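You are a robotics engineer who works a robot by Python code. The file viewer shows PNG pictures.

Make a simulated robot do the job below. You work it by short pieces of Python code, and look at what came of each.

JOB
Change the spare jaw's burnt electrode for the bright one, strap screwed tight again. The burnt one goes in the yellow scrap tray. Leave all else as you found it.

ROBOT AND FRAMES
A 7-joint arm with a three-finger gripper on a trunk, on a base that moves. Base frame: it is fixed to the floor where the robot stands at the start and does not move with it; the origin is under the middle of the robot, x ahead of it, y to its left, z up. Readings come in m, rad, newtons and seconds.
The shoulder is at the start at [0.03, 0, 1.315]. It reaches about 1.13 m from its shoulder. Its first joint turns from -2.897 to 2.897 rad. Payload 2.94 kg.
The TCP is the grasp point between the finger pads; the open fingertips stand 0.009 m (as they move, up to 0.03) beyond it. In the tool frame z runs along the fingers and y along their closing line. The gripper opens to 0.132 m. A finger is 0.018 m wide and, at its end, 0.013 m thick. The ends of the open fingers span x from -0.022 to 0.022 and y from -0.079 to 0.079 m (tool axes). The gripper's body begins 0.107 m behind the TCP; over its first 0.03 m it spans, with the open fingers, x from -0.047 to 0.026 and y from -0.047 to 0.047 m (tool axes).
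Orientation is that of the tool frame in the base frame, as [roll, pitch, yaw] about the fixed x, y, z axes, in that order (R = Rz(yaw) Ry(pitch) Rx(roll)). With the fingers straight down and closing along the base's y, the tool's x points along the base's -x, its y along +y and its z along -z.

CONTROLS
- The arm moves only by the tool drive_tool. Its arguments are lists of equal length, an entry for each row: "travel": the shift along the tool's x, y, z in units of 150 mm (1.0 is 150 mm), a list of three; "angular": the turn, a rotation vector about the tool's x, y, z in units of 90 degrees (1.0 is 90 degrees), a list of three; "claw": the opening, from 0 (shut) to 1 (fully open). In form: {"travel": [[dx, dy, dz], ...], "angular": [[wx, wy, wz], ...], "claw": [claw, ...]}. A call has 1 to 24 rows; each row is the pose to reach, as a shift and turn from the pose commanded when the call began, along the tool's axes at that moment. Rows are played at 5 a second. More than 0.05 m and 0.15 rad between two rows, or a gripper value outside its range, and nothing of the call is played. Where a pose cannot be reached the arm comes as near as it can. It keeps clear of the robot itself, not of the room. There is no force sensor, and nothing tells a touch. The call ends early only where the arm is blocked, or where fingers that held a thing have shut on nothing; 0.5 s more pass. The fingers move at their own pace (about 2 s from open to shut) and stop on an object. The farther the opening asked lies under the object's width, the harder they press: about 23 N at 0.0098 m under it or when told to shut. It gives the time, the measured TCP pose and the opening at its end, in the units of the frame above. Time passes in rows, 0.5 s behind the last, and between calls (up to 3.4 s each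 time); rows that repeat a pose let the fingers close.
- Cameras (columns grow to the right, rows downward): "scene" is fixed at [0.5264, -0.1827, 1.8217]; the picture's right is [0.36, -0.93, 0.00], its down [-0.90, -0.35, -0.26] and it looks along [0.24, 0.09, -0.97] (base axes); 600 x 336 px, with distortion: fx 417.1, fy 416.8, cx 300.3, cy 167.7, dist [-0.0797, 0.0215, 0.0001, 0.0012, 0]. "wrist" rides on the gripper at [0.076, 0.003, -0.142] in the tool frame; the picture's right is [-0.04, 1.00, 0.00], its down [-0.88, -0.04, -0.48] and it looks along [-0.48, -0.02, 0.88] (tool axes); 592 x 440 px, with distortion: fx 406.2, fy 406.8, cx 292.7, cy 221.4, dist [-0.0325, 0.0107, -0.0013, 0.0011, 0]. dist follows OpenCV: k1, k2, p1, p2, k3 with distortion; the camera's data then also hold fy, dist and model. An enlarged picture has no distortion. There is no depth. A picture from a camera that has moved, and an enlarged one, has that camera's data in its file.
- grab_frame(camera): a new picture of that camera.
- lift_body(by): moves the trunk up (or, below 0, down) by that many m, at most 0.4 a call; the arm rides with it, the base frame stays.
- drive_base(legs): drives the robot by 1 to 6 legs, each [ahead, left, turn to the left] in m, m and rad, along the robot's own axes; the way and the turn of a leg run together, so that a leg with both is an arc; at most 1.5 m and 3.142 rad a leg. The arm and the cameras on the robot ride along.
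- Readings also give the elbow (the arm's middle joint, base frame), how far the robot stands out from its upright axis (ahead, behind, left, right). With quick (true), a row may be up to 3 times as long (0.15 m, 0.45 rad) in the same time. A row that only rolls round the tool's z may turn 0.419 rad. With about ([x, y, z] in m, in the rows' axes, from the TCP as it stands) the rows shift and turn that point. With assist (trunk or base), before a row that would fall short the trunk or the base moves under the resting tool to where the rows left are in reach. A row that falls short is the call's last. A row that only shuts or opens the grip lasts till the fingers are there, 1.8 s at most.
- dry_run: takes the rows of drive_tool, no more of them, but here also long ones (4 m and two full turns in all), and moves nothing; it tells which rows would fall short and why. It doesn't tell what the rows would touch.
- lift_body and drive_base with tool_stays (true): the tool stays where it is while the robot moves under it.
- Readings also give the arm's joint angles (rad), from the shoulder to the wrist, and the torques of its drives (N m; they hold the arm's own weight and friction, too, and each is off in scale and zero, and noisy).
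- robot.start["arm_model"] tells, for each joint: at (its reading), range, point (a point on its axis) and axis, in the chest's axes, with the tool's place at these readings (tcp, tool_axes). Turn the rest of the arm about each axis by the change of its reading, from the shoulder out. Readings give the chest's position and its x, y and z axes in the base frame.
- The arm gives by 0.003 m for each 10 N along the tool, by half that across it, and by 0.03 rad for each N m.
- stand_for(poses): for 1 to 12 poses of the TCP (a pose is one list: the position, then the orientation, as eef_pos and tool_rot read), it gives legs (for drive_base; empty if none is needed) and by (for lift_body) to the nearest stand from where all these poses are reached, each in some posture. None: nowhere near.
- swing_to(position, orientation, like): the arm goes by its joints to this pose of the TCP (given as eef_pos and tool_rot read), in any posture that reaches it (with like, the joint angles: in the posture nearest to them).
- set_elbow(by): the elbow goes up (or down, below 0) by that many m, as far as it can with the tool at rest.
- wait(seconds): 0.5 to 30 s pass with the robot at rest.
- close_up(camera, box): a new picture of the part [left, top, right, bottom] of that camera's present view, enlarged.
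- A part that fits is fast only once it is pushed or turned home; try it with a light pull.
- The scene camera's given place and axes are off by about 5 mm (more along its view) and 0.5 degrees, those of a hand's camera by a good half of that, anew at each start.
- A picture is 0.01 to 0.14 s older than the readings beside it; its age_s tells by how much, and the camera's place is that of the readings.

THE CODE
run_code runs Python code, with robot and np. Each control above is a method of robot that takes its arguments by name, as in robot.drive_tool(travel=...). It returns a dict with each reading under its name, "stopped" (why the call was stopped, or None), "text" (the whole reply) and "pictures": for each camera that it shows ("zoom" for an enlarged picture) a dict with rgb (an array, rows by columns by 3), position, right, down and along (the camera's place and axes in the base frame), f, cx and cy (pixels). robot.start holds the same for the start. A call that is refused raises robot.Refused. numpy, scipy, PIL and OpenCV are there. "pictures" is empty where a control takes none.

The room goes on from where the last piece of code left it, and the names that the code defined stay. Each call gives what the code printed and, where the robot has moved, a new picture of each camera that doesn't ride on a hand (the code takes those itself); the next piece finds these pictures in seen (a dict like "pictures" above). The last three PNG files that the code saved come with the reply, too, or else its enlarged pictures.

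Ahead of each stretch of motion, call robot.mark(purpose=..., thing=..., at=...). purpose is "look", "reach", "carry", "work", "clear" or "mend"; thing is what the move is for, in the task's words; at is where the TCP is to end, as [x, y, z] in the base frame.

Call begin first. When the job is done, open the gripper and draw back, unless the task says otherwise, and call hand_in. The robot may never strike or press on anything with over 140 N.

Request:
begin()

```text
The code runs in /workdir/runs/start0.
time: 0.0
eef_pos: [0.3854, -0.3662, 1.1021]
tool_rot: [3.14, -0.001, -3.141]
gripper_width: 0.1321
joint angles: [0.803, 0.18, 0.552, 1.752, 0.002, 0.656, -0.805]
joint torques: [0.21, -27.11, -19.01, -10.9, -0.04, 0.04, -0.19]
elbow: [0.1808, -0.1581, 1.6749]
trunk travel left (down, up): [-0.379, 0.161]
robot x, y, heading: [-0.0042, 0.0002, -0.001]
stands out: [0.452, 0.27, 0.27, 0.454]
chest position: [0.0047, -0.0028, 1.3154]
chest axes: [[1.0, 0.0, -0.0032], [0.0, 1.0, 0.0018], [0.0032, -0.0018, 1.0]]
at 0 s; pictures: scene
```

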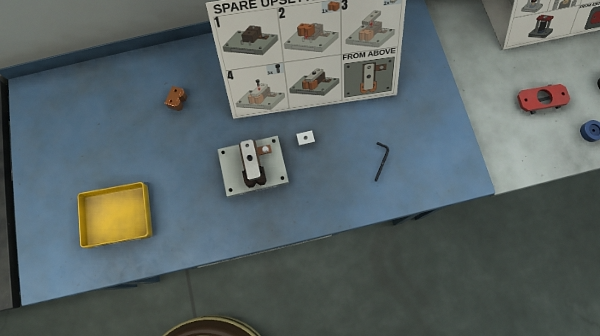

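```python
from PIL import Image
print(robot.start.keys())
print(robot.start['arm_model'])
def save(p,name):
    Image.fromarray(p['rgb']).save(name)
r=robot.close_up(camera='scene',box=[200,0,410,125]); save(r['pictures']['zoom'],'sheet.png'); print(r['text'])
r=robot.close_up(camera='scene',box=[210,120,320,205]); save(r['pictures']['zoom'],'jaw.png'); zj=r['pictures']['zoom']
r=robot.grab_frame(camera='wrist'); save(r['pictures']['wrist'],'w.png'); print(r['text'])
print({k:v for k,v in zj.items() if k!='rgb'}, zj['rgb'].shape)
```

```text
dict_keys(['stopped', 'text', 'time', 'eef_pos', 'tool_rot', 'gripper_width', 'joint angles', 'joint torques', 'elbow', 'trunk travel left (down, up)', 'robot x, y, heading', 'stands out', 'chest position', 'chest axes', 'pictures', 'arm_model'])
{'at': [0.80268, 0.17925, 0.5524, 1.75161, 0.00157, 0.65642, -0.8039], 'range': [[-2.86234, 2.86234], [-1.46608, 2.05949], [-0.45379, 1.65806], [0.03491, 2.56563], [-2.86234, 2.86234], [-2.00713, 2.00713], [-3.00197, 3.00197]], 'point': [[0.0264, 0.002, -0.1768], [0.0258, 0.0023, 0.0012], [0.0528, -0.0259, 0.2213], [0.1777, -0.1554, 0.3605], [0.2569, -0.2373, 0.2819], [0.377, -0.3612, 0.0605], [0.3773, -0.3614, -0.0095]], 'axis': [[0.0032, -0.0018, -1.0], [0.7192, 0.6948, 0.0011], [0.7192, 0.6948, 0.0011], [0.7192, 0.6948, 0.0011], [0.4277, -0.4414, -0.7888], [0.72, 0.694, 0.002], [0.0053, -0.0026, -1.0]], 'slides': [False, False, False, False, False, False, False], 'tcp': [0.3784, -0.3619, -0.2075], 'tool_axes': [[-1.0, -0.0001, -0.0053], [-0.0001, 1.0, -0.0026], [0.0053, -0.0026, -1.0]]}
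2.59 times; it has an f, cx and cy of its own
taken
{'position': array([ 0.5264, -0.1827,  1.8217]), 'right': array([ 0.3611, -0.9325,  0.    ]), 'down': array([-0.9014, -0.349 , -0.2564]), 'along': array([ 0.2391,  0.0926, -0.9666]), 'f': 1619.4, 'cx': 437.9, 'cy': 186.1, 'age_s': 0.123} (332, 600, 3)
at 0 s; pictures: sheet.png, jaw.png, w.png
```

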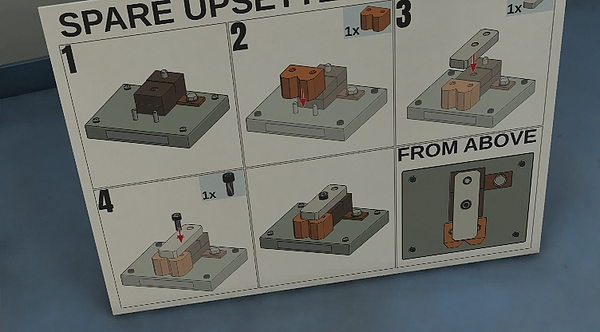

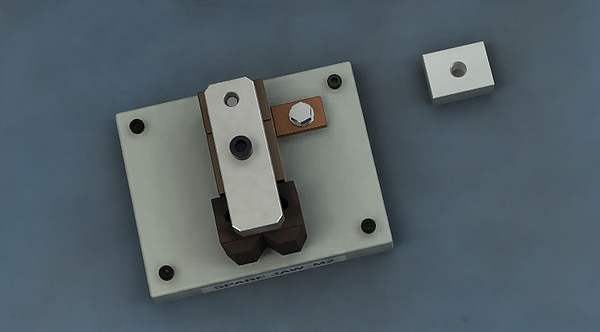

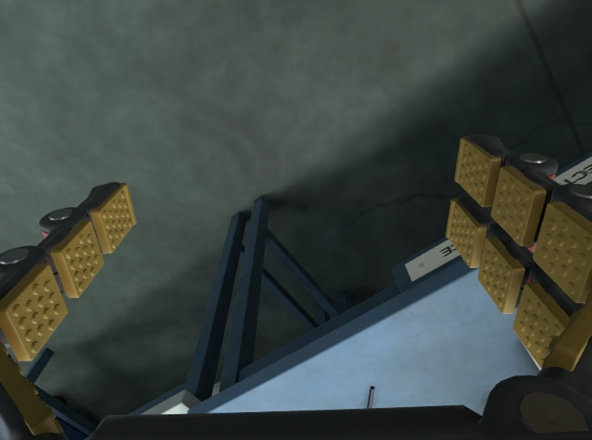

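```python
def zoom(box,name,cam='scene',up=2):
    r=robot.close_up(camera=cam,box=box); p=r['pictures']['zoom']
    im=Image.fromarray(p['rgb']); 
    im.resize((im.width*up,im.height*up),Image.LANCZOS).save(name); return p
zoom([210,5,310,65],'a.png');zoom([300,0,410,60],'b.png');zoom([220,58,340,120],'c.png')
```

```text
at 0 s; pictures: a.png, b.png, c.png
```

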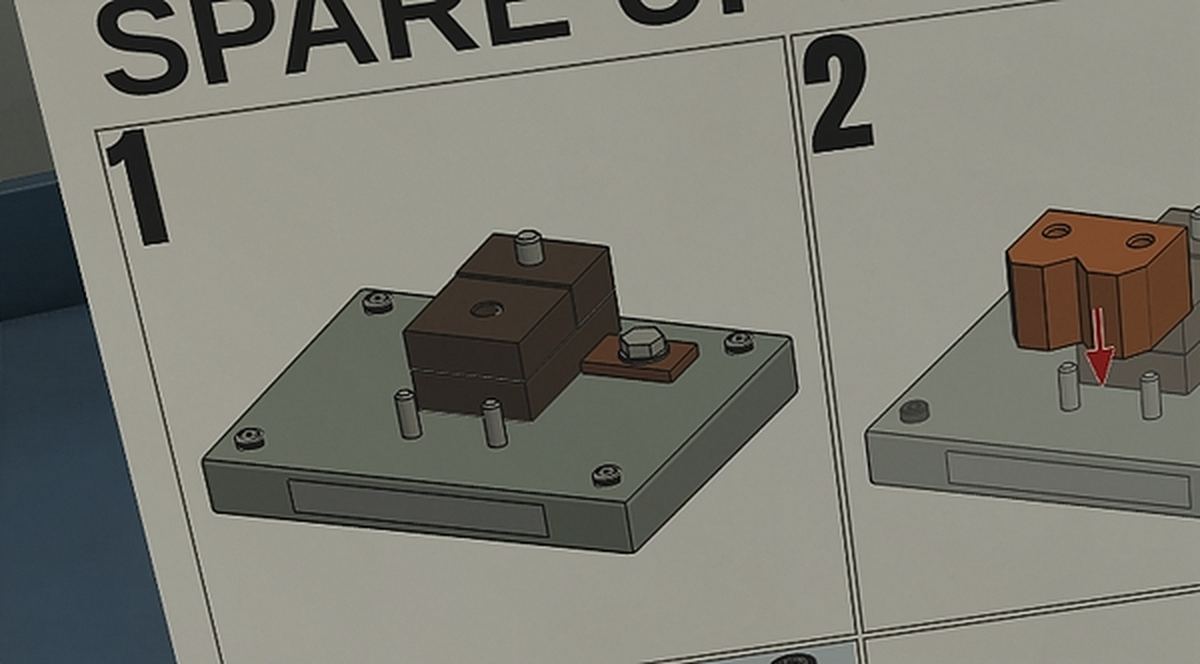

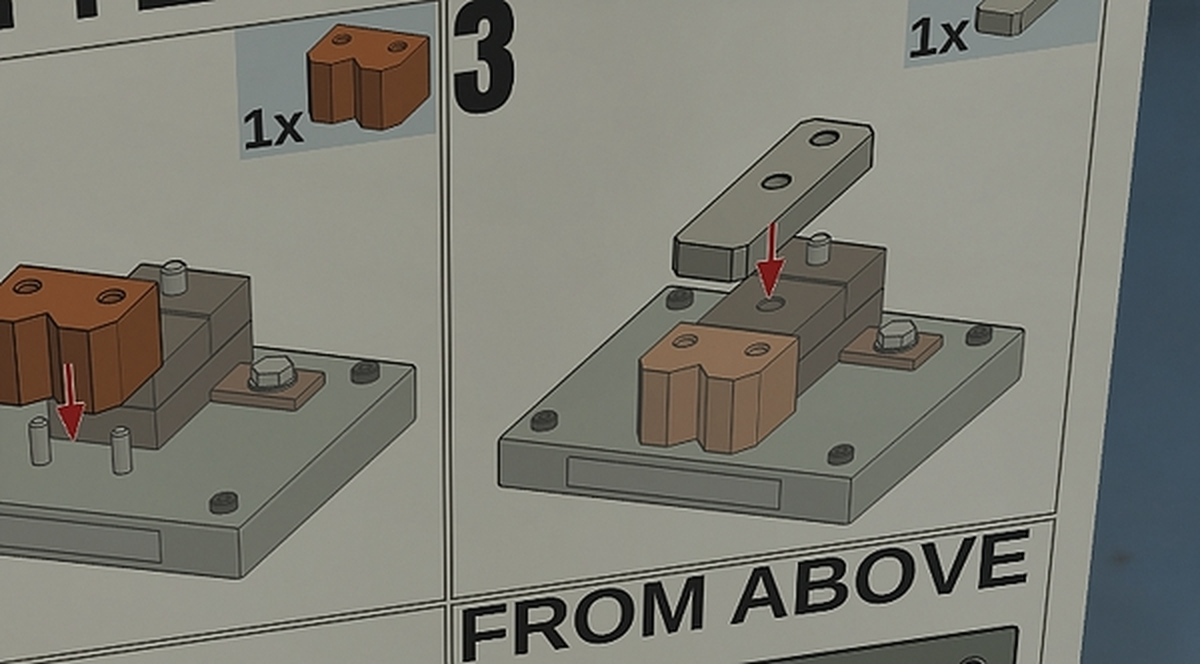

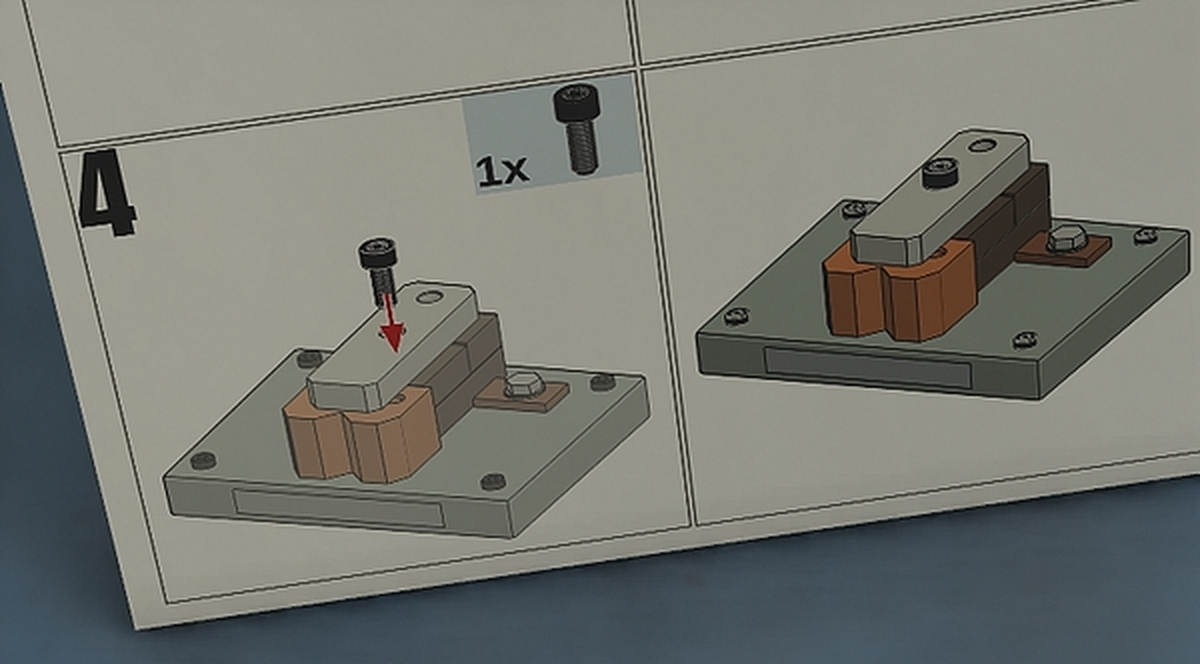

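```python
zoom([320,48,420,104],'a.png');ze=zoom([135,75,215,120],'b.png');zk=zoom([340,135,430,186],'c.png')
```

```text
at 0 s; pictures: a.png, b.png, c.png
```

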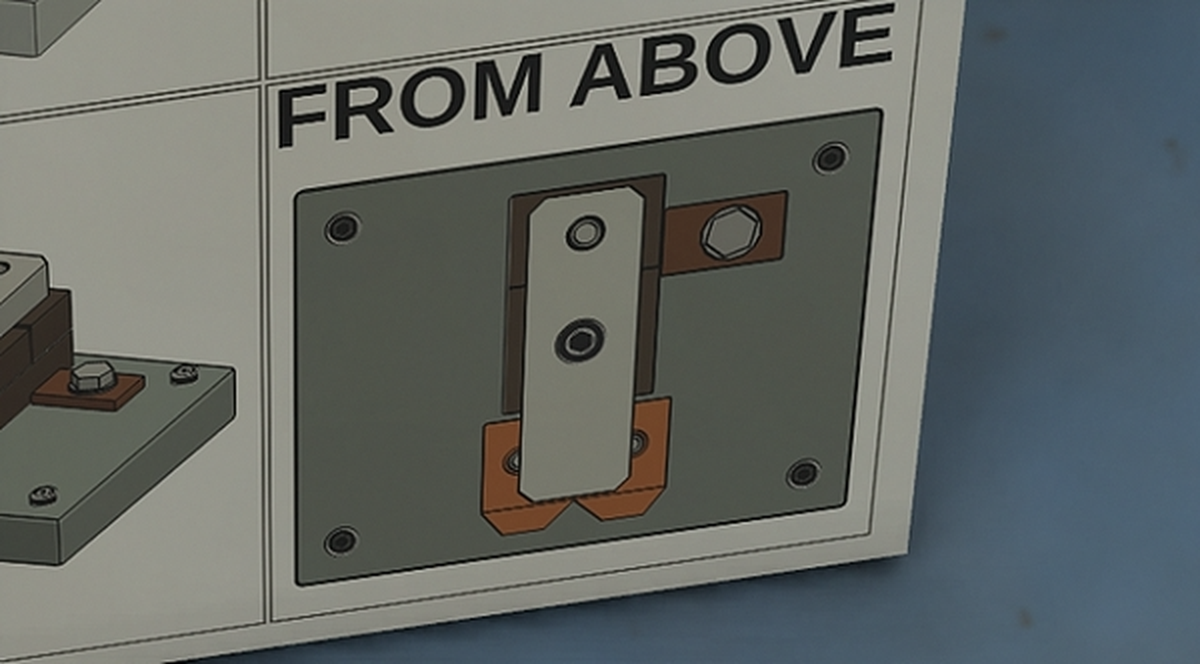

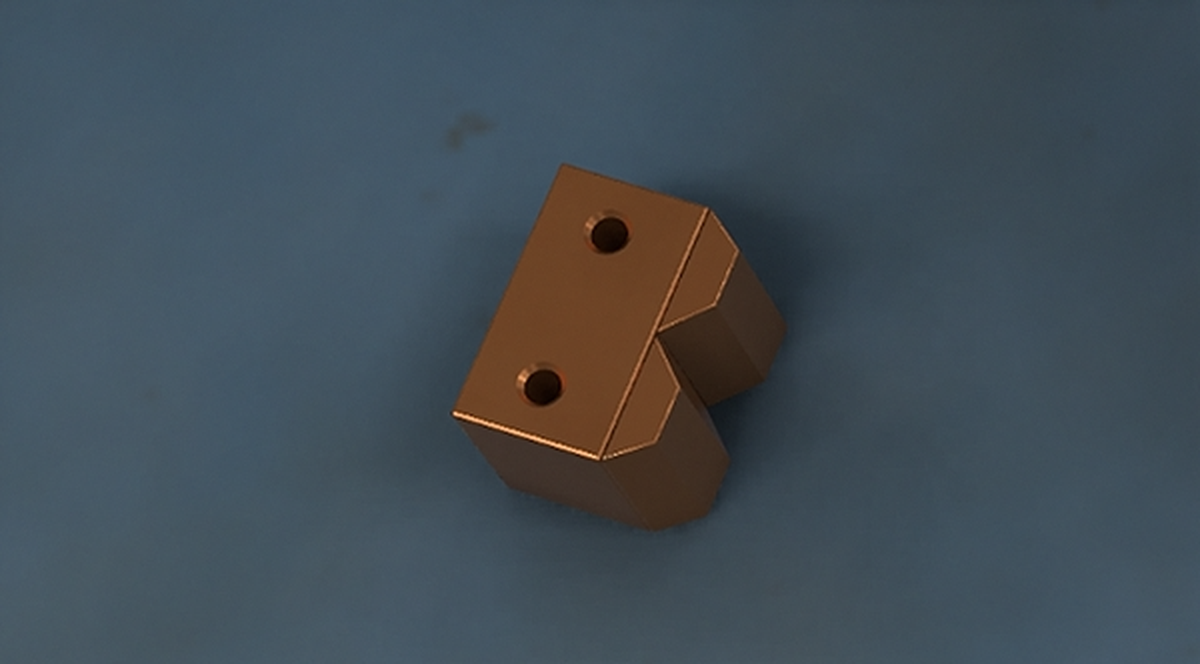

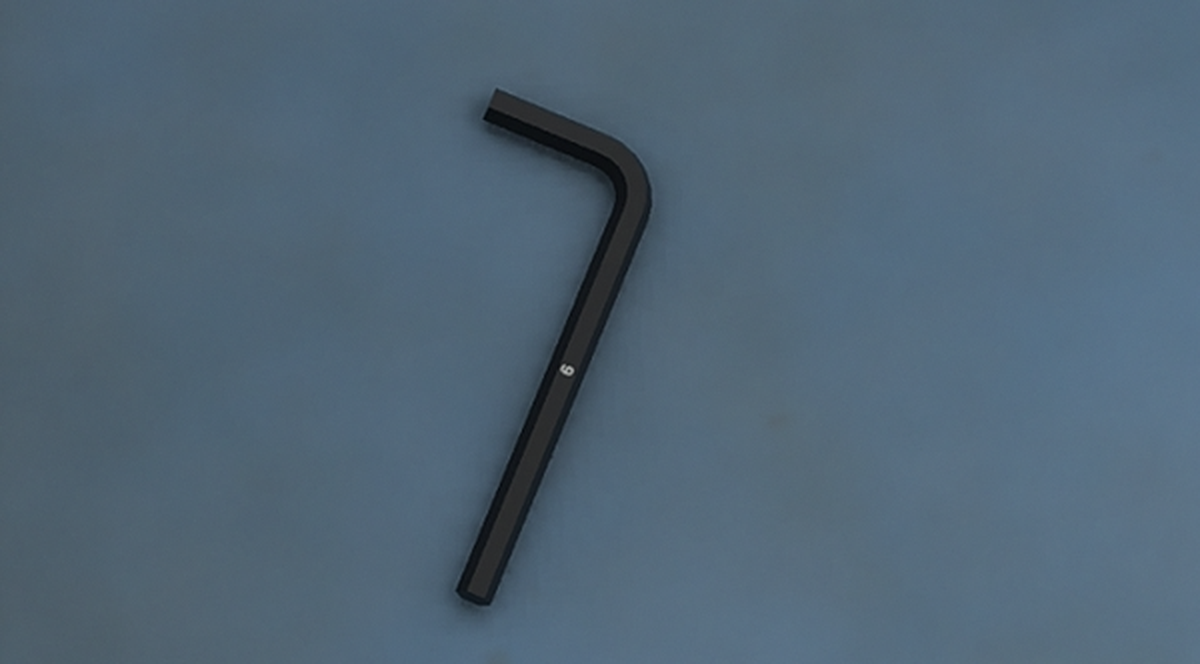

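```python
import cv2
from scipy.spatial.transform import Rotation as Rot
np.set_printoptions(precision=4,suppress=True,linewidth=160)
w0=robot.grab_frame(camera='wrist')['pictures']['wrist']
print({k:v for k,v in w0.items() if k!='rgb'})
zw=zoom([322,350,422,424],'a.png',cam='wrist')
print({k:v for k,v in zw.items() if k!='rgb'})
zs=zoom([228,132,278,192],'b.png')
print({k:v for k,v in zs.items() if k!='rgb'})
zb=zoom([280,122,330,152],'c.png')
print({k:v for k,v in zb.items() if k!='rgb'})
print({k:v for k,v in zk.items() if k!='rgb'})
```

```text
{'position': array([ 0.3116, -0.3618,  1.2435]), 'right': array([0.0428, 0.9991, 0.0011]), 'down': array([ 0.8789, -0.0381,  0.4755]), 'along': array([ 0.4751, -0.0194, -0.8797]), 'f': 406.2, 'cx': 292.7, 'cy': 221.4, 'fy': 406.8, 'dist': array([-0.0325,  0.0107, -0.0013,  0.0011,  0.    ]), 'model': 'radial', 'age_s': 0.108}
{'position': array([ 0.3116, -0.3618,  1.2435]), 'right': array([0.0428, 0.9991, 0.0011]), 'down': array([ 0.8789, -0.0381,  0.4755]), 'along': array([ 0.4751, -0.0194, -0.8797]), 'f': 2376.2, 'cx': -171.7, 'cy': -754.2, 'age_s': 0.108}
{'position': array([ 0.5264, -0.1827,  1.8217]), 'right': array([ 0.3611, -0.9325,  0.    ]), 'down': array([-0.9014, -0.349 , -0.2564]), 'along': array([ 0.2391,  0.0926, -0.9666]), 'f': 2299.0, 'cx': 561.2, 'cy': 197.3, 'age_s': 0.123}
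{'position': array([ 0.5264, -0.1827,  1.8217]), 'right': array([ 0.3611, -0.9325,  0.    ]), 'down': array([-0.9014, -0.349 , -0.2564]), 'along': array([ 0.2391,  0.0926, -0.9666]), 'f': 4591.4, 'cx': 248.0, 'cy': 504.4, 'age_s': 0.123}
{'position': array([ 0.5264, -0.1827,  1.8217]), 'right': array([ 0.3611, -0.9325,  0.    ]), 'down': array([-0.9014, -0.349 , -0.2564]), 'along': array([ 0.2391,  0.0926, -0.9666]), 'f': 2693.6, 'cx': -250.2, 'cy': 212.9, 'age_s': 0.123}
at 0 s; pictures: a.png, b.png, c.png
```

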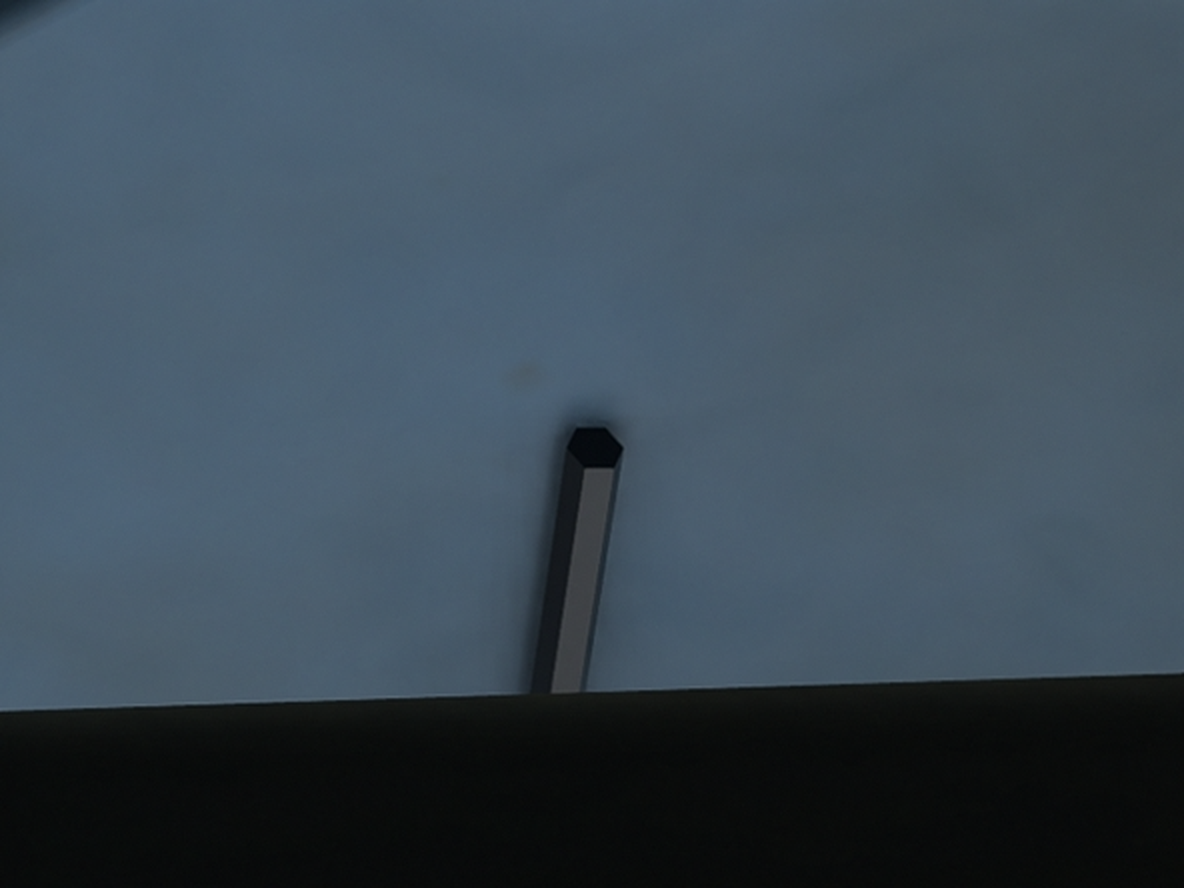

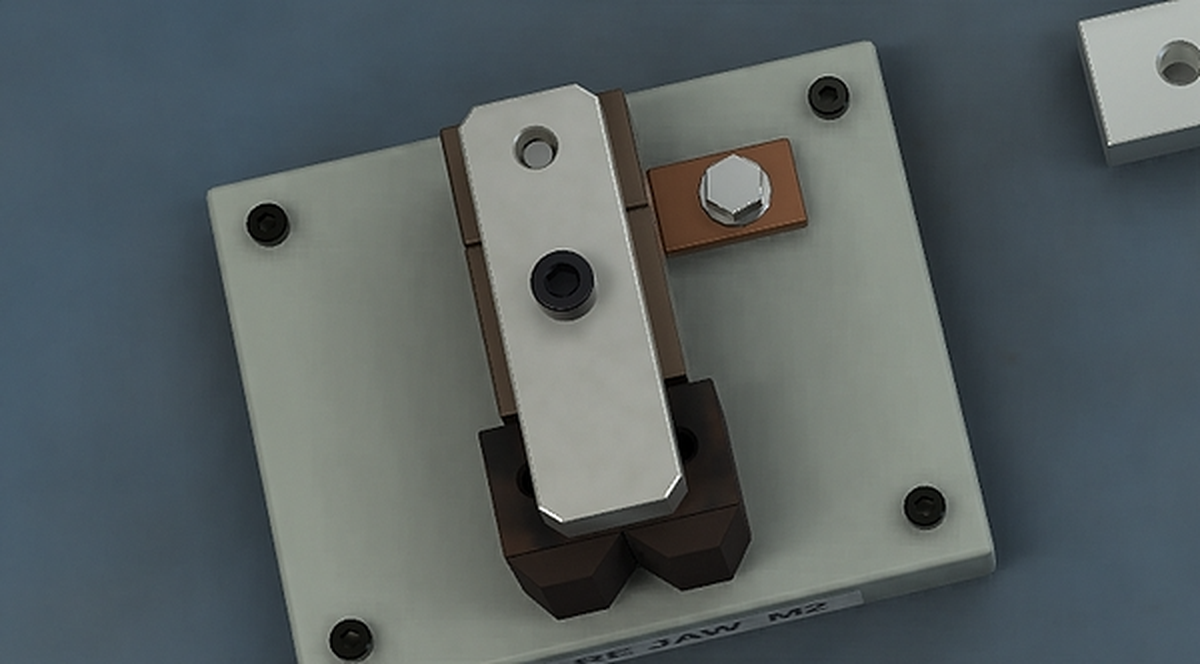

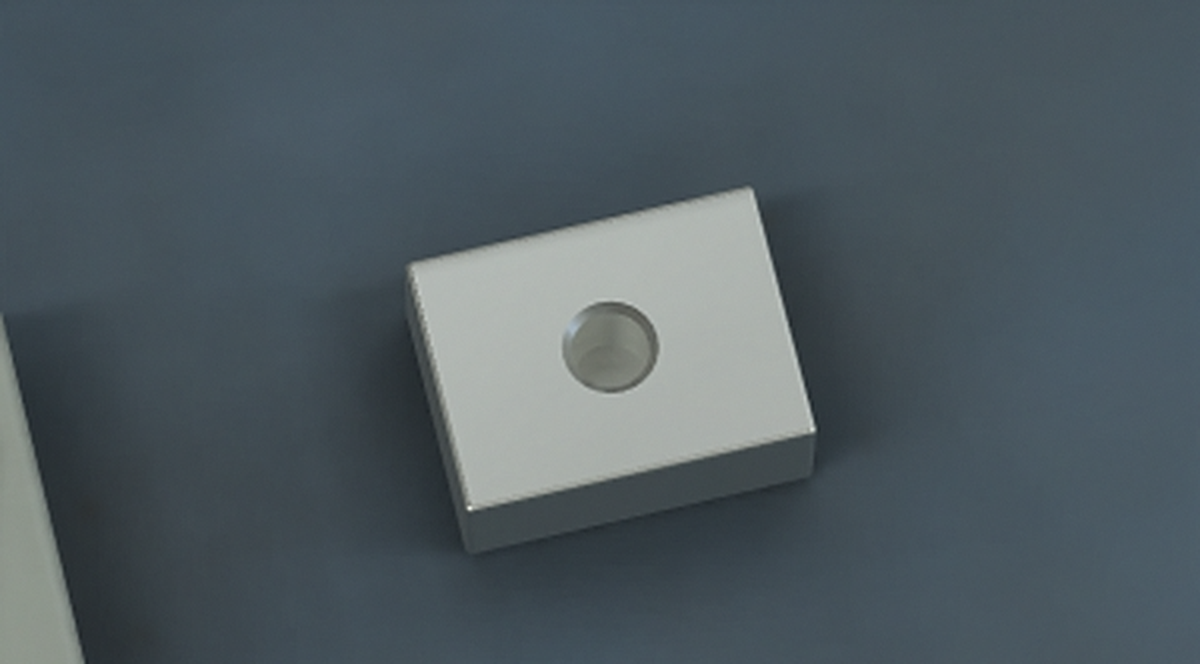

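```python
def ray(p,u,v,up=2):
    u=(u+0.5)/up-0.5; v=(v+0.5)/up-0.5
    if 'dist' in p:
        K=np.array([[p['f'],0,p['cx']],[0,p['fy'],p['cy']],[0,0,1]])
        x,y=cv2.undistortPoints(np.array([[[u,v]]],float),K,np.array(p['dist']))[0,0]
    else: x=(u-p['cx'])/p['f']; y=(v-p['cy'])/p['f']
    d=p['along']+x*p['right']+y*p['down']
    return np.array(p['position']),d/np.linalg.norm(d)
def onz(p,u,v,z,up=2):
    o,d=ray(p,u,v,up); return o+d*(z-o[2])/d[2]
def tri(*rays):
    A=np.zeros((3,3));b=np.zeros(3)
    for o,d in rays:
        M=np.eye(3)-np.outer(d,d);A+=M;b+=M@o
    X=np.linalg.solve(A,b)
    return X,[np.linalg.norm(np.cross(X-o,d)) for o,d in rays]
def proj(p,X,up=2):
    q=np.atleast_2d(X)-p['position']
    x=q@p['right']/(q@p['along']);y=q@p['down']/(q@p['along'])
    if 'dist' in p:
        k1,k2,p1,p2,k3=p['dist'];r2=x*x+y*y;s=1+k1*r2+k2*r2*r2
        x,y=x*s+2*p1*x*y+p2*(r2+2*x*x),y*s+p1*(r2+2*y*y)+2*p2*x*y
    u=p['f']*x+p['cx'];v=p.get('fy',p['f'])*y+p['cy']
    return np.squeeze(np.c_[(u+0.5)*up-0.5,(v+0.5)*up-0.5])
print(tri(ray(zw,598,468),ray(zk,476,595)))
print(tri(ray(zw,524,376),ray(zk,492,660)))
zt=tri(ray(zw,598,468),ray(zk,476,595))[0][2]-0.006
for n,uv in dict(end=(476,595),short=(494,98),l2=(628,220),s2=(600,145)).items(): print(n,onz(zk,*uv,zt+0.006))
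for n,uv in dict(a=(208,190),b=(872,41),c=(994,548)).items(): print(n,onz(zs,*uv,zt+0.02))
print('cb',onz(zs,995,570,zt))
print('screw',onz(zs,562,280,zt+0.075),onz(zs,531,280,zt+0.075),onz(zs,593,280,zt+0.075))
print('pin',onz(zs,536,147,zt+0.067))
for uv in [(410,265),(751,187),(815,430),(470,510),(610,347)]: print('blk',onz(zb,*uv,zt+0.02))
print(onz(zb,472,553,zt),onz(zb,812,474,zt))
for uv in [(563,163),(709,208),(603,460),(453,413),(607,231),(540,384)]: print('el',onz(ze,*uv,zt+0.035))
print(onz(ze,508,487,zt),onz(ze,654,531,zt))
sc=robot.start['pictures']['scene']
for uv in [(78,193),(146,181),(152,235),(81,248)]: print('tray',onz(sc,*uv,zt+0.025,1))
for uv in [(22,305),(494,194),(233,118),(396,95),(8,78)]: print('edge',onz(sc,*uv,zt,1))
```

```text
(array([ 0.8014, -0.2688,  0.8505]), [np.float64(0.0008399134479146245), np.float64(0.0008399134479144926)])
(array([ 0.7928, -0.2766,  0.8436]), [np.float64(0.0003591977162015912), np.float64(0.0003591977162014974)])
end [ 0.8017 -0.2696  0.8505]
short [ 0.8947 -0.2421  0.8505]
l2 [ 0.8809 -0.2733  0.8505]
s2 [ 0.8931 -0.2638  0.8505]
a [0.7343 0.1116 0.8645]
b [ 0.8184 -0.0105  0.8645]
c [ 0.7217 -0.0775  0.8645]
cb [ 0.7213 -0.0773  0.8445]
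screw [0.7309 0.0194 0.9195] [0.7286 0.0253 0.9195] [0.7332 0.0135 0.9195]
pin [0.7572 0.0375 0.9115]
blk [ 0.8389 -0.0515  0.8645]
blk [ 0.861  -0.0833  0.8645]
blk [ 0.8371 -0.0998  0.8645]
blk [ 0.8148 -0.0679  0.8645]
blk [ 0.8379 -0.0754  0.8645]
[ 0.8162 -0.0675  0.8445] [ 0.8386 -0.0996  0.8445]
el [0.8416 0.2822 0.8795]
el [0.843  0.2551 0.8795]
el [0.7942 0.2519 0.8795]
el [0.7927 0.2795 0.8795]
el [0.8328 0.2696 0.8795]
el [0.8029 0.268  0.8795]
[0.7934 0.2814 0.8445] [0.7952 0.2538 0.8445]
tray [0.5127 0.3795 0.8695]
tray [0.5994 0.2378 0.8695]
tray [0.4901 0.1681 0.8695]
tray [0.401  0.3106 0.8695]
edge [0.2276 0.3942 0.8445]
edge [ 0.8759 -0.55    0.8445]
edge [0.8276 0.1153 0.8445]
edge [ 1.036  -0.2477  0.8445]
edge [0.717  0.7344 0.8445]
at 0 s; pictures: none, as the robot has not moved
```

```python
def zavg(cam,box,n=4):
    ps=[robot.close_up(camera=cam,box=[float(b) for b in box])['pictures']['zoom'] for i in range(n)]
    p=dict(ps[0]); p['avg']=np.mean([q['rgb'].astype(np.float32) for q in ps],0)
    return p
def ortho(p,c,half,res=0.00005,ang=0.0):
    # top view on plane z=c[2]; image up = heading ang, image left = ang+90deg
    n=int(round(2*half/res)); g=(np.arange(n)-(n-1)/2)*res
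    e1=np.array([np.cos(ang),np.sin(ang),0]);e2=np.array([-np.sin(ang),np.cos(ang),0])
    U,V=np.meshgrid(g,g)
    X=np.array(c)-V.reshape(-1,1)*e1-U.reshape(-1,1)*e2
    uv=proj(p,X,1).astype(np.float32)
    src=p['avg'] if 'avg' in p else p['rgb'].astype(np.float32)
    return cv2.remap(src,uv[:,0].reshape(n,n),uv[:,1].reshape(n,n),cv2.INTER_CUBIC)
def show(a,name,lo=0,hi=255,g=1.0,up=1):
    a=np.clip((a-lo)/(hi-lo),0,1)**g
    im=Image.fromarray((a*255).astype(np.uint8))
    if up!=1: im=im.resize((im.width*up,im.height*up),Image.BICUBIC)
    im.save(name)
p=zavg('scene',[225,143,275,171],8); print(p['f'],np.abs(p['avg']-p['rgb']).mean())
S0=onz(zs,562,280,0.9195)
show(ortho(p,S0,0.012,0.00003),'a.png',0,60)
zs_head=p
zsj=zavg('scene',[195,130,315,200],6); show(zsj['avg'],'b.png',0,220,0.6,2)
print(robot.grab_frame(camera='scene').keys())
```

```text
4912.4 0.6099672
dict_keys(['stopped', 'text', 'taken', 'pictures'])
at 0 s; pictures: a.png, b.png
```

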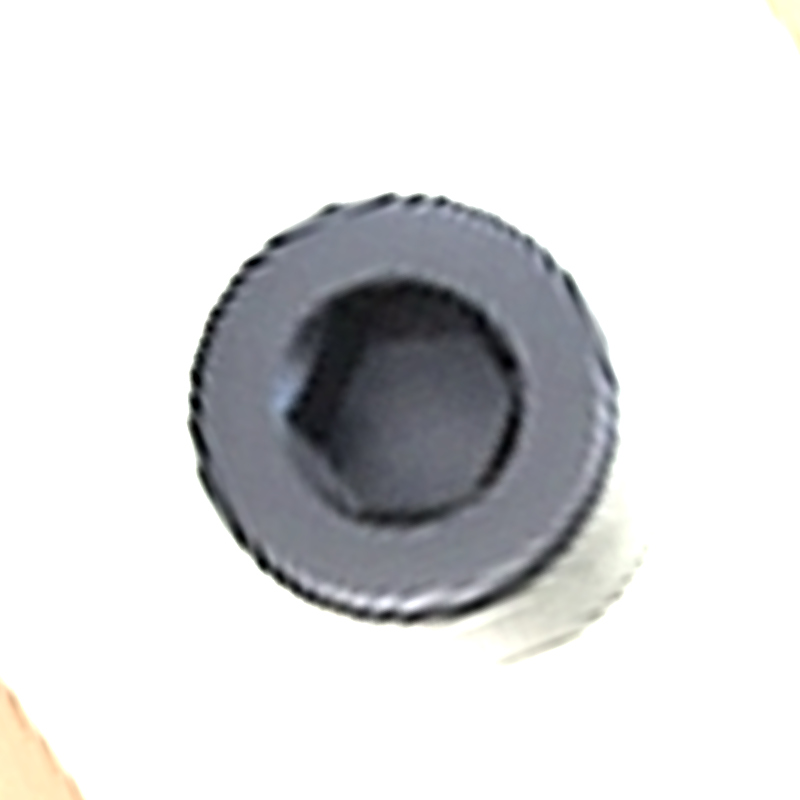

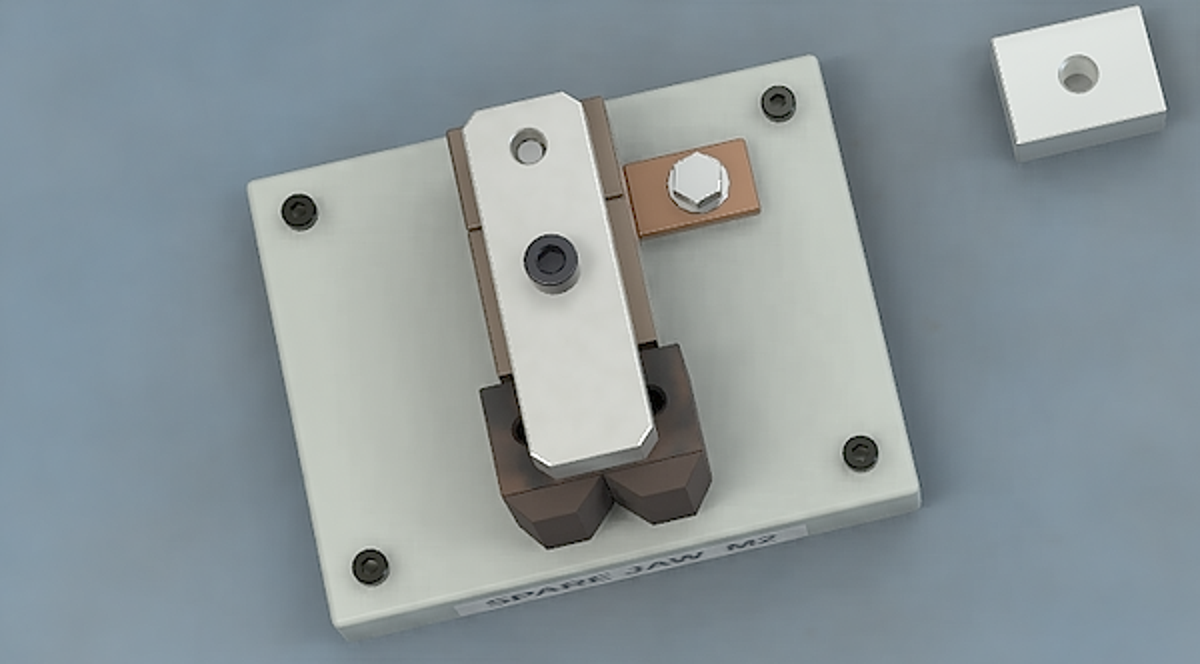

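```python
from scipy.spatial.transform import Slerp
D=np.radians
def Rdown(h):
    h=D(h); x=np.array([np.cos(h),np.sin(h),0]);z=np.array([0,0,-1.]);return np.c_[x,np.cross(z,x),z]
def Rhor(psi):
    a=D(psi); z=np.array([np.cos(a),np.sin(a),0]);y=np.array([0,0,1.]);return np.c_[np.cross(y,z),y,z]
def Rof(r): return Rot.from_euler('xyz',r['tool_rot']).as_matrix()
class St: pass
st=St(); st.p=np.array(robot.start['eef_pos']); st.R=Rof(robot.start); st.w=0.132; st.last=robot.start; LOG=[]
def rows(poses):
    return dict(travel=[(st.R.T@(np.array(p)-st.p)/0.15).tolist() for p,R,w in poses],
      angular=[(Rot.from_matrix(st.R.T@R).as_rotvec()/(np.pi/2)).tolist() for p,R,w in poses],
      claw=[float(np.clip(w/0.132,0,1)) for p,R,w in poses])
def dry(poses):
    r=robot.dry_run(**rows(poses)); print(r['text']); return r
def report(r):
    st.last=r; dp=np.array(r['eef_pos'])-st.p; dr=Rot.from_matrix(Rof(r)@st.R.T).as_rotvec()
    print('t',r['time'],'pos',r['eef_pos'],'dp mm',(dp*1e3).round(1),'dr deg',np.degrees(dr).round(2),'w',r['gripper_width'],'stop',r['stopped'])
    print('   q',r['joint angles'],'tau',r['joint torques'],'chest',r['chest position'])
def play(poses,quiet=False):
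    for i in range(0,len(poses),24):
        ch=poses[i:i+24]; r=robot.drive_tool(**rows(ch))
        st.p=np.array(ch[-1][0]);st.R=np.array(ch[-1][1]);st.w=ch[-1][2]; st.last=r
        LOG.append((st.p.copy(),st.R.copy(),st.w,{k:v for k,v in r.items() if k!='pictures'}))
        if r['stopped']:
            print(r['text']); report(r); raise RuntimeError('stopped')
    if not quiet: report(r)
    return r
def prof(n):
    v=np.ones(n); k=min(2,n//3)
    for i in range(k): v[i]=v[-1-i]=(i+1)/(k+1)
    return np.cumsum(v)/v.sum()
def seg(a,b,ds=0.04,da=0.145,nmin=1):
    d=np.linalg.norm(np.array(b[0])-a[0]); rv=Rot.from_matrix(a[1].T@b[1]).as_rotvec(); an=np.linalg.norm(rv)
    n=nmin
    while True:
        s=prof(n); m=np.diff(np.r_[0,s]).max()
        if m*d<=ds and m*an<=da: break
        n+=1
    return [(np.array(a[0])+(np.array(b[0])-a[0])*t,a[1]@Rot.from_rotvec(rv*t).as_matrix(),a[2]+(b[2]-a[2])*t) for t in s]
def cur(): return (st.p.copy(),st.R.copy(),st.w)
def path(wps,ds=0.04,da=0.14,blend=1.0):
    # flowing path through waypoints, corners rounded
    P=[cur()]+[(np.array(p,float),R,w) for p,R,w in wps]
    L=[max(np.linalg.norm(b[0]-a[0])/ds,Rot.from_matrix(a[1].T@b[1]).magnitude()/da,1e-3) for a,b in zip(P[:-1],P[1:])]
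    T=np.r_[0,np.cumsum(L)]; sl=Slerp(T,Rot.from_matrix([q[1] for q in P]))
    n=1
    while np.diff(np.r_[0,prof(n)]).max()*T[-1]>1: n+=1
    out=[]
    for t in prof(n)*T[-1]:
        t=min(t,T[-1]); h=min(blend,t,T[-1]-t); tt=np.clip(np.linspace(t-h,t+h,9),0,T[-1])
        out.append((np.array([np.interp(tt,T,[q[0][k] for q in P]).mean() for k in range(3)]),sl(tt).mean().as_matrix(),float(np.interp(t,T,[q[2] for q in P]))))
    return out
def go(p,R=None,w=None,ds=0.04,da=0.145,nmin=1,quiet=False):
    return play(seg(cur(),(np.array(p,float),st.R if R is None else R,st.w if w is None else w),ds,da,nmin),quiet)
def keypose(psi,z=0.95):
    R=Rhor(psi); return (np.array([0.731,0.019,z])-R@np.array([0.067,0,0.027]),R,0.0)
r=dry([([0.6,-0.32,1.05],Rdown(90),0.08),([0.826,-0.271,0.95],Rdown(-2.7),0.03),([0.826,-0.271,0.875],Rdown(-2.7),0.03),([0.80,-0.25,0.98],Rdown(10),0),keypose(5,1.0),keypose(5),keypose(35),keypose(65),keypose(95),keypose(110)])
print(r.keys())
# finger pictures while fully open
f0a=zavg('wrist',[60,160,180,260],2); f0b=zavg('wrist',[400,125,580,275],2)
show(f0a['avg'],'a.png',0,200,0.7,2); show(f0b['avg'],'b.png',0,200,0.7,2)
w0z=zavg('wrist',[330,230,570,410],4); show(w0z['avg'],'c.png',0,200,1,2); r_w0=robot.start
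```

```text
would fall short: row 2, 3, 4, 5, 6, 7, 9, 10 (row 2: joint 7 at its end (1 is at the shoulder); short by 0.02 m and 0.419 rad; no clear posture reaches the last pose from here; it does with the base 0.2 m ahead and 0.0 to the left; with assist the robot looks for a place from which the rows are in reach)
dict_keys(['stopped', 'text', 'would fall short', 'pictures'])
at 0 s; pictures: scene, a.png, b.png, c.png
```

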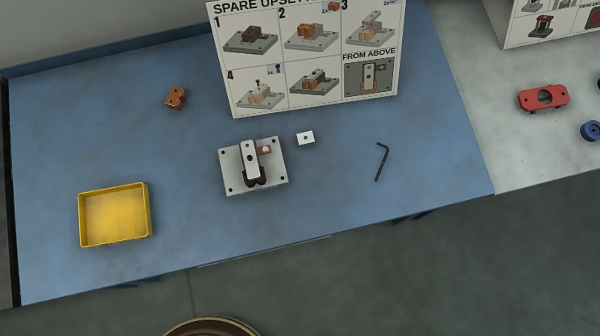

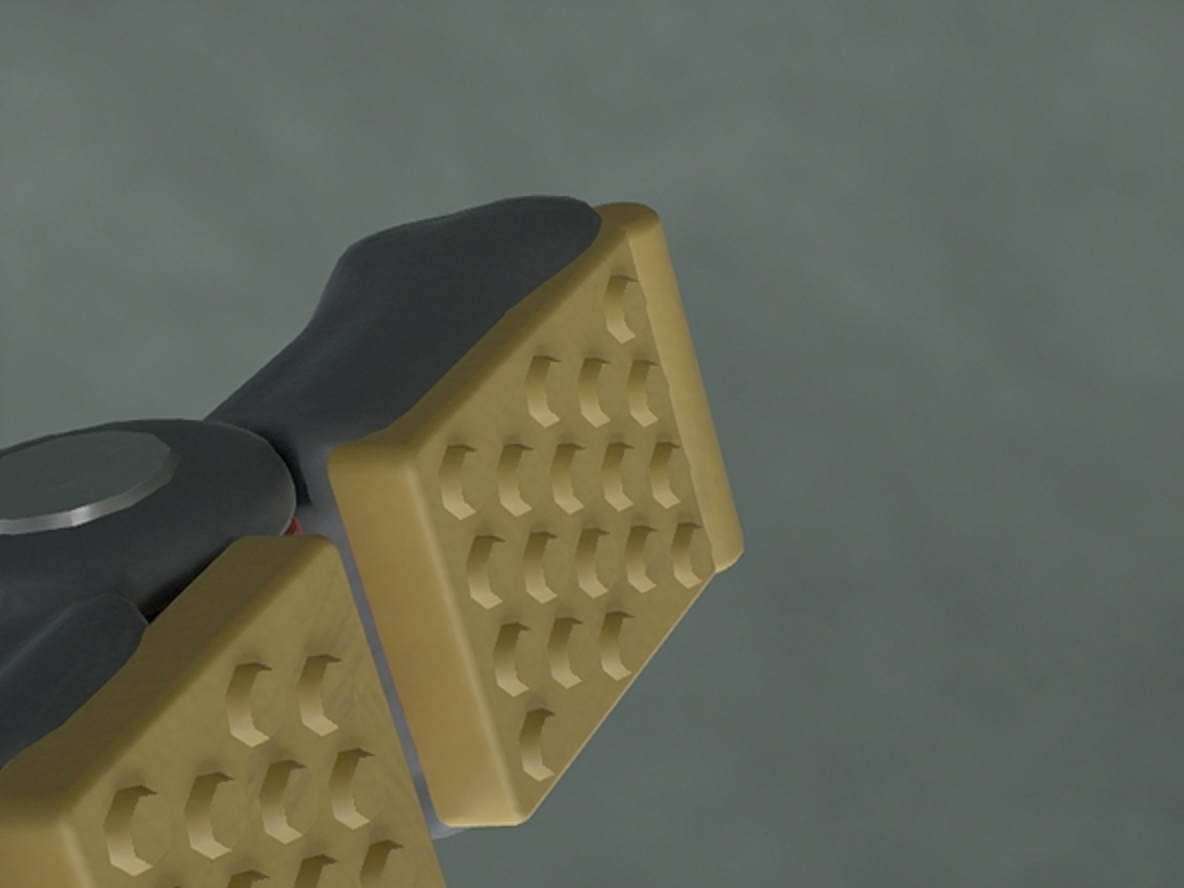

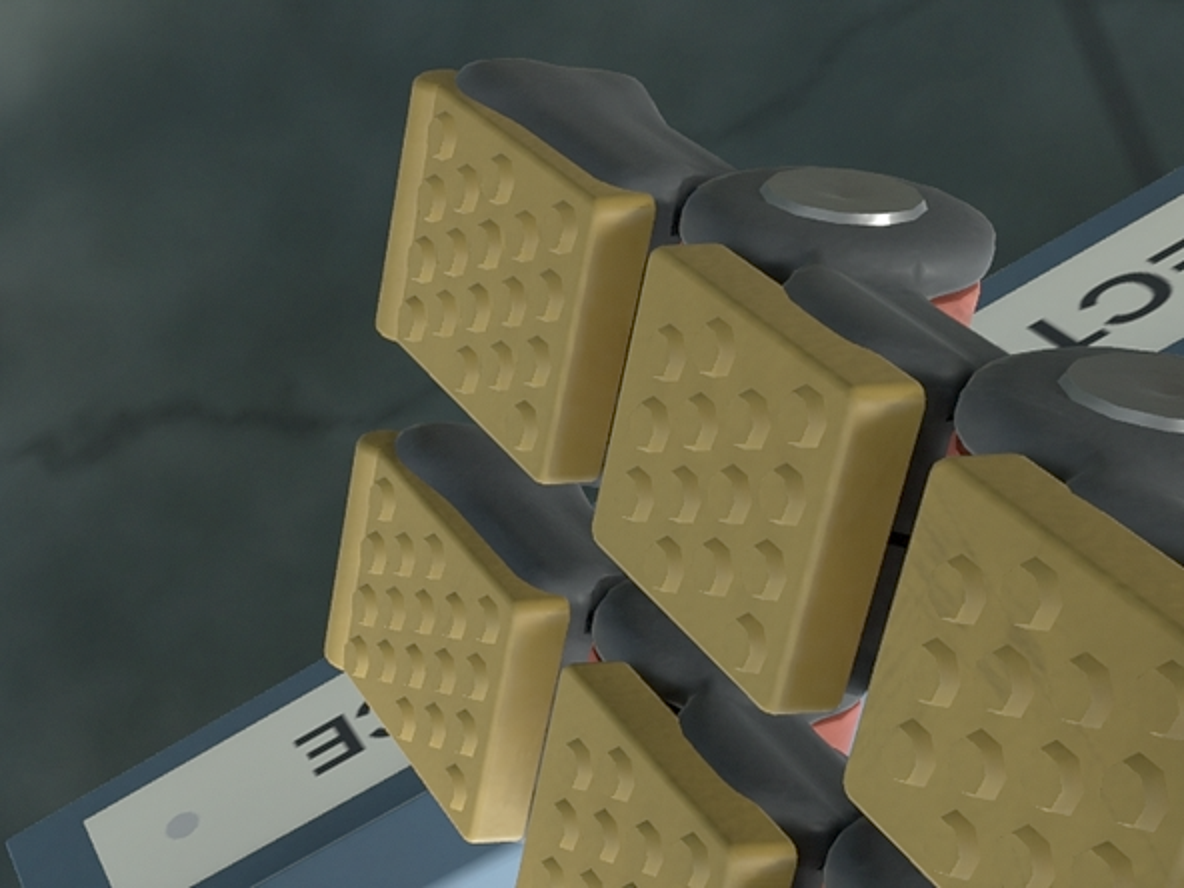

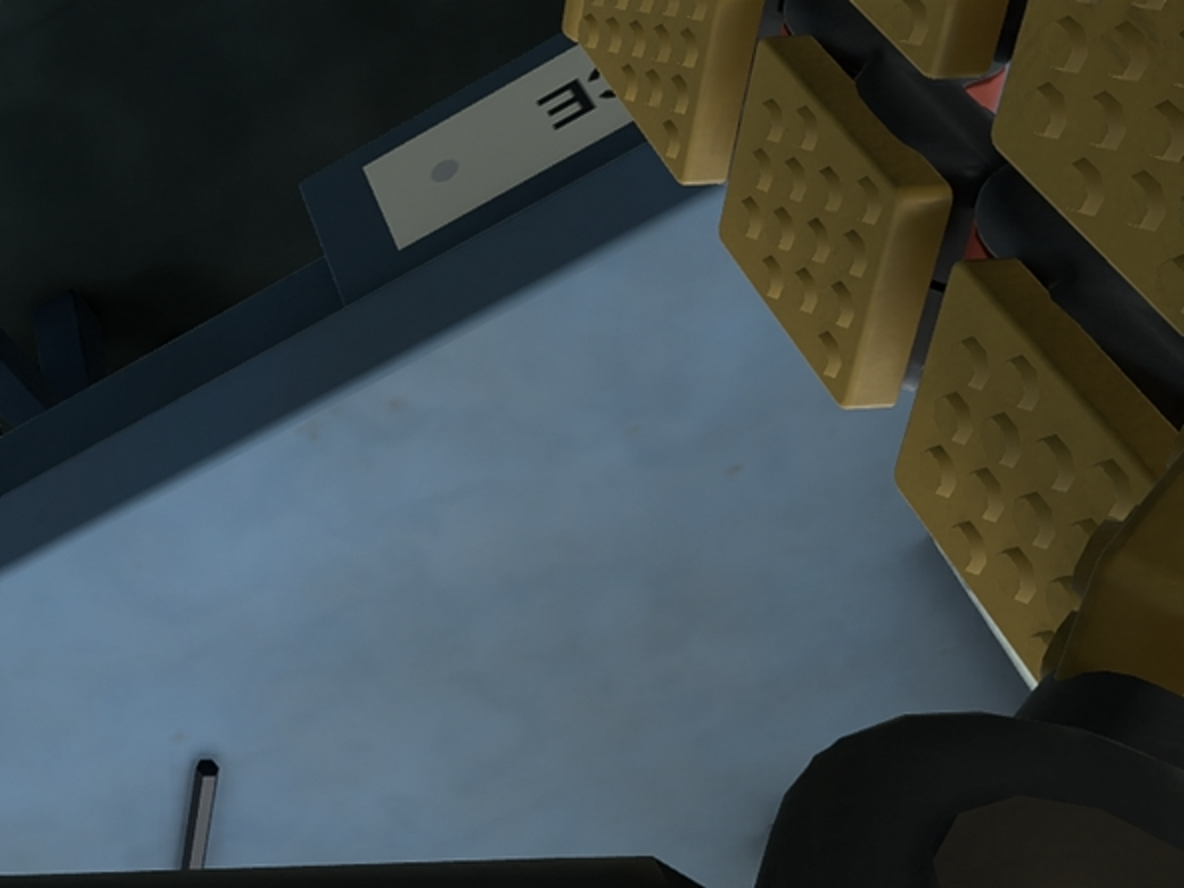

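```python
def rows(poses):
    rv=[];prev=np.zeros(3)
    for p,R,w in poses:
        v=Rot.from_matrix(st.R.T@R).as_rotvec(); a=np.linalg.norm(v)
        if a>1e-6: v=min([v*(a+k*2*np.pi)/a for k in(-1,0,1)],key=lambda c:np.linalg.norm(c-prev))
        rv.append(v);prev=v
    return dict(travel=[(st.R.T@(np.array(p)-st.p)/0.15).tolist() for p,R,w in poses],
      angular=[(v/(np.pi/2)).tolist() for v in rv],
      claw=[float(np.clip(w/0.132,0,1)) for p,R,w in poses])
AM={k:np.array(v) for k,v in robot.start['arm_model'].items()}
def fk(q,r=None,full=False):
    r=r or st.last
    R=np.array(r['chest axes']).T; t=np.array(r['chest position']); pts=[];ax=[]
    for i in range(7):
        a=AM['axis'][i]/np.linalg.norm(AM['axis'][i]);p=AM['point'][i]
        pts.append(R@p+t);ax.append(R@a)
        Ri=Rot.from_rotvec(a*(q[i]-AM['at'][i])).as_matrix()
        t=t+R@(p-Ri@p);R=R@Ri
    P=R@AM['tcp']+t;RT=R@AM['tool_axes'].T
    J=np.array([np.r_[np.cross(a,P-p),a] for a,p in zip(ax,pts)]).T
    return (P,RT,J,np.array(pts)) if full else (P,RT)
def ik(p,R,q0,r=None):
    q=np.array(q0,float)
    for it in range(60):
        P,RT,J,_=fk(q,r,True); e=np.r_[p-P,Rot.from_matrix(R@RT.T).as_rotvec()]
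        if np.linalg.norm(e)<1e-4: break
        free=np.ones(7)
        for k in range(3):
            Jf=J*free; dq=Jf.T@np.linalg.solve(Jf@Jf.T+1e-4*np.eye(6),e)
            bad=((q+dq<AM['range'][:,0])|(q+dq>AM['range'][:,1]))
            if not bad.any(): break
            free[bad]=0
        q=np.clip(q+np.clip(dq,-.2,.2),AM['range'][:,0],AM['range'][:,1])
    return q,np.linalg.norm(e)
def sim(wps,r=None):
    q=np.array(st.last['joint angles']);a=cur()
    for b in wps:
        b=(np.array(b[0],float),b[1],b[2]);m=0
        for p,R,w in seg(a,b): q,e=ik(p,R,q,r);m=max(m,e)
        print(b[0].round(3),q.round(2),round(m,4),'elbow',fk(q,r,True)[3][3].round(2));a=b
W=[([0.6,-0.32,1.05],Rdown(90),0.08),([0.826,-0.271,0.95],Rdown(-2.7),0.03),([0.826,-0.271,0.875],Rdown(-2.7),0.03),([0.80,-0.25,0.98],Rdown(10),0),keypose(5,1.0),keypose(5),keypose(35),keypose(65),keypose(80),keypose(95),keypose(110)]
sim(W); r=dry(W)
# fingers in the tool frame
def totool(p,r):
    R=Rof(r);q=dict(p)
    q['position']=R.T@(p['position']-r['eef_pos'])
    for k in('right','down','along'): q[k]=R.T@p[k]
    return q
def onax(p,u,v,k,val,up=2):
    o,d=ray(p,u,v,up); return o+d*(val-o[k])/d[k]
ta=totool(f0a,robot.start);tb=totool(f0b,robot.start)
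print(ta['position'],ta['right'],ta['down'],ta['along'])
for uv,x in[((658,207),.009),((746,555),-.009),((410,455),.009),((527,826),-.009)]: print(onax(ta,*uv,0,x),onax(ta,*uv,1,-0.066))
for uv,x in[((415,73),.022),((375,332),.004),((597,200),.022),((541,484),.004),((358,435),-.004),((324,662),-.022),((513,603),-.004),((471,843),-.022)]: print(onax(tb,*uv,0,x),onax(tb,*uv,1,0.066))
```

```text
[ 0.6  -0.32  1.05] [0.51 0.57 0.45 1.34 0.   0.77 1.06] 0.0001 elbow [ 0.32 -0.16  1.58]
[ 0.826 -0.271  0.95 ] [0.33 1.37 0.09 0.53 0.   1.16 2.86] 0.0001 elbow [ 0.45 -0.14  1.35]
[ 0.826 -0.271  0.875] [0.33 1.56 0.03 0.4  0.   1.15 2.86] 0.0 elbow [ 0.45 -0.14  1.27]
[ 0.8  -0.25  0.98] [0.31 1.13 0.23 0.72 0.   1.05 2.65] 0.0001 elbow [ 0.44 -0.13  1.42]
[ 0.71 -0.05  1.  ] [ 0.18  0.39  1.65  0.82 -0.27 -1.3   1.64] 0.1506 elbow [ 0.29 -0.05  1.39]
[ 0.71 -0.05  0.95] [ 0.18  0.57  1.62  0.71 -0.27 -1.33  1.64] 0.0 elbow [ 0.3  -0.05  1.34]
[ 0.747 -0.051  0.95 ] [ 0.39  0.83  1.35  0.52 -1.05 -1.34  1.95] 0.0001 elbow [ 0.33 -0.12  1.31]
[ 0.78  -0.034  0.95 ] [ 0.41  1.29  0.84  0.25 -1.55 -1.55  2.32] 0.0001 elbow [ 0.38 -0.15  1.22]
[ 0.792 -0.019  0.95 ] [ 0.38  1.74  0.31  0.1  -1.68 -1.74  2.56] 0.0 elbow [ 0.4  -0.15  1.14]
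[ 0.8   -0.002  0.95 ] [ 0.33  1.74  0.15  0.3  -1.82 -1.89  2.48] 0.0572 elbow [ 0.43 -0.14  1.17]
[0.803 0.017 0.95 ] [ 0.17  1.74  0.15  0.3  -1.88 -1.89  2.48] 0.1642 elbow [ 0.44 -0.07  1.17]
would fall short: row 5, 6, 7, 10, 11 (row 5: joint 3, 7 at its end (1 is at the shoulder); short by 0.102 m and 1.134 rad; no clear posture reaches the last pose from here; it does with the base 0.2 m ahead and 0.0 to the left; with assist the robot looks for a place from which the rows are in reach)
[ 0.0739  0.0047 -0.1413] [-0.0434  0.9991  0.0004] [-0.8784 -0.0379 -0.4764] [-0.476  -0.0211  0.8792]
[ 0.009  -0.0694  0.0185] [ 0.012  -0.066   0.0112]
[-0.009  -0.0684  0.0162] [-0.0063 -0.066   0.011 ]
[ 0.009  -0.0703 -0.0078] [ 0.0127 -0.066  -0.0154]
[-0.009  -0.0696 -0.0086] [-0.0049 -0.066  -0.0151]
[0.022  0.0719 0.0223] [0.0265 0.066  0.008 ]
[0.004  0.0704 0.0185] [0.0087 0.066  0.0078]
[ 0.022   0.0732 -0.0041] [ 0.0275  0.066  -0.0186]
[ 0.004   0.0722 -0.0064] [ 0.0104  0.066  -0.0187]
[-0.004   0.0701  0.018 ] [0.0009 0.066  0.0079]
[-0.022   0.0693  0.0155] [-0.0172  0.066   0.0076]
[-0.004   0.0713 -0.0075] [ 0.0023  0.066  -0.0182]
[-0.022   0.0712 -0.0086] [-0.0145  0.066  -0.019 ]
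at 0 s; pictures: scene
```

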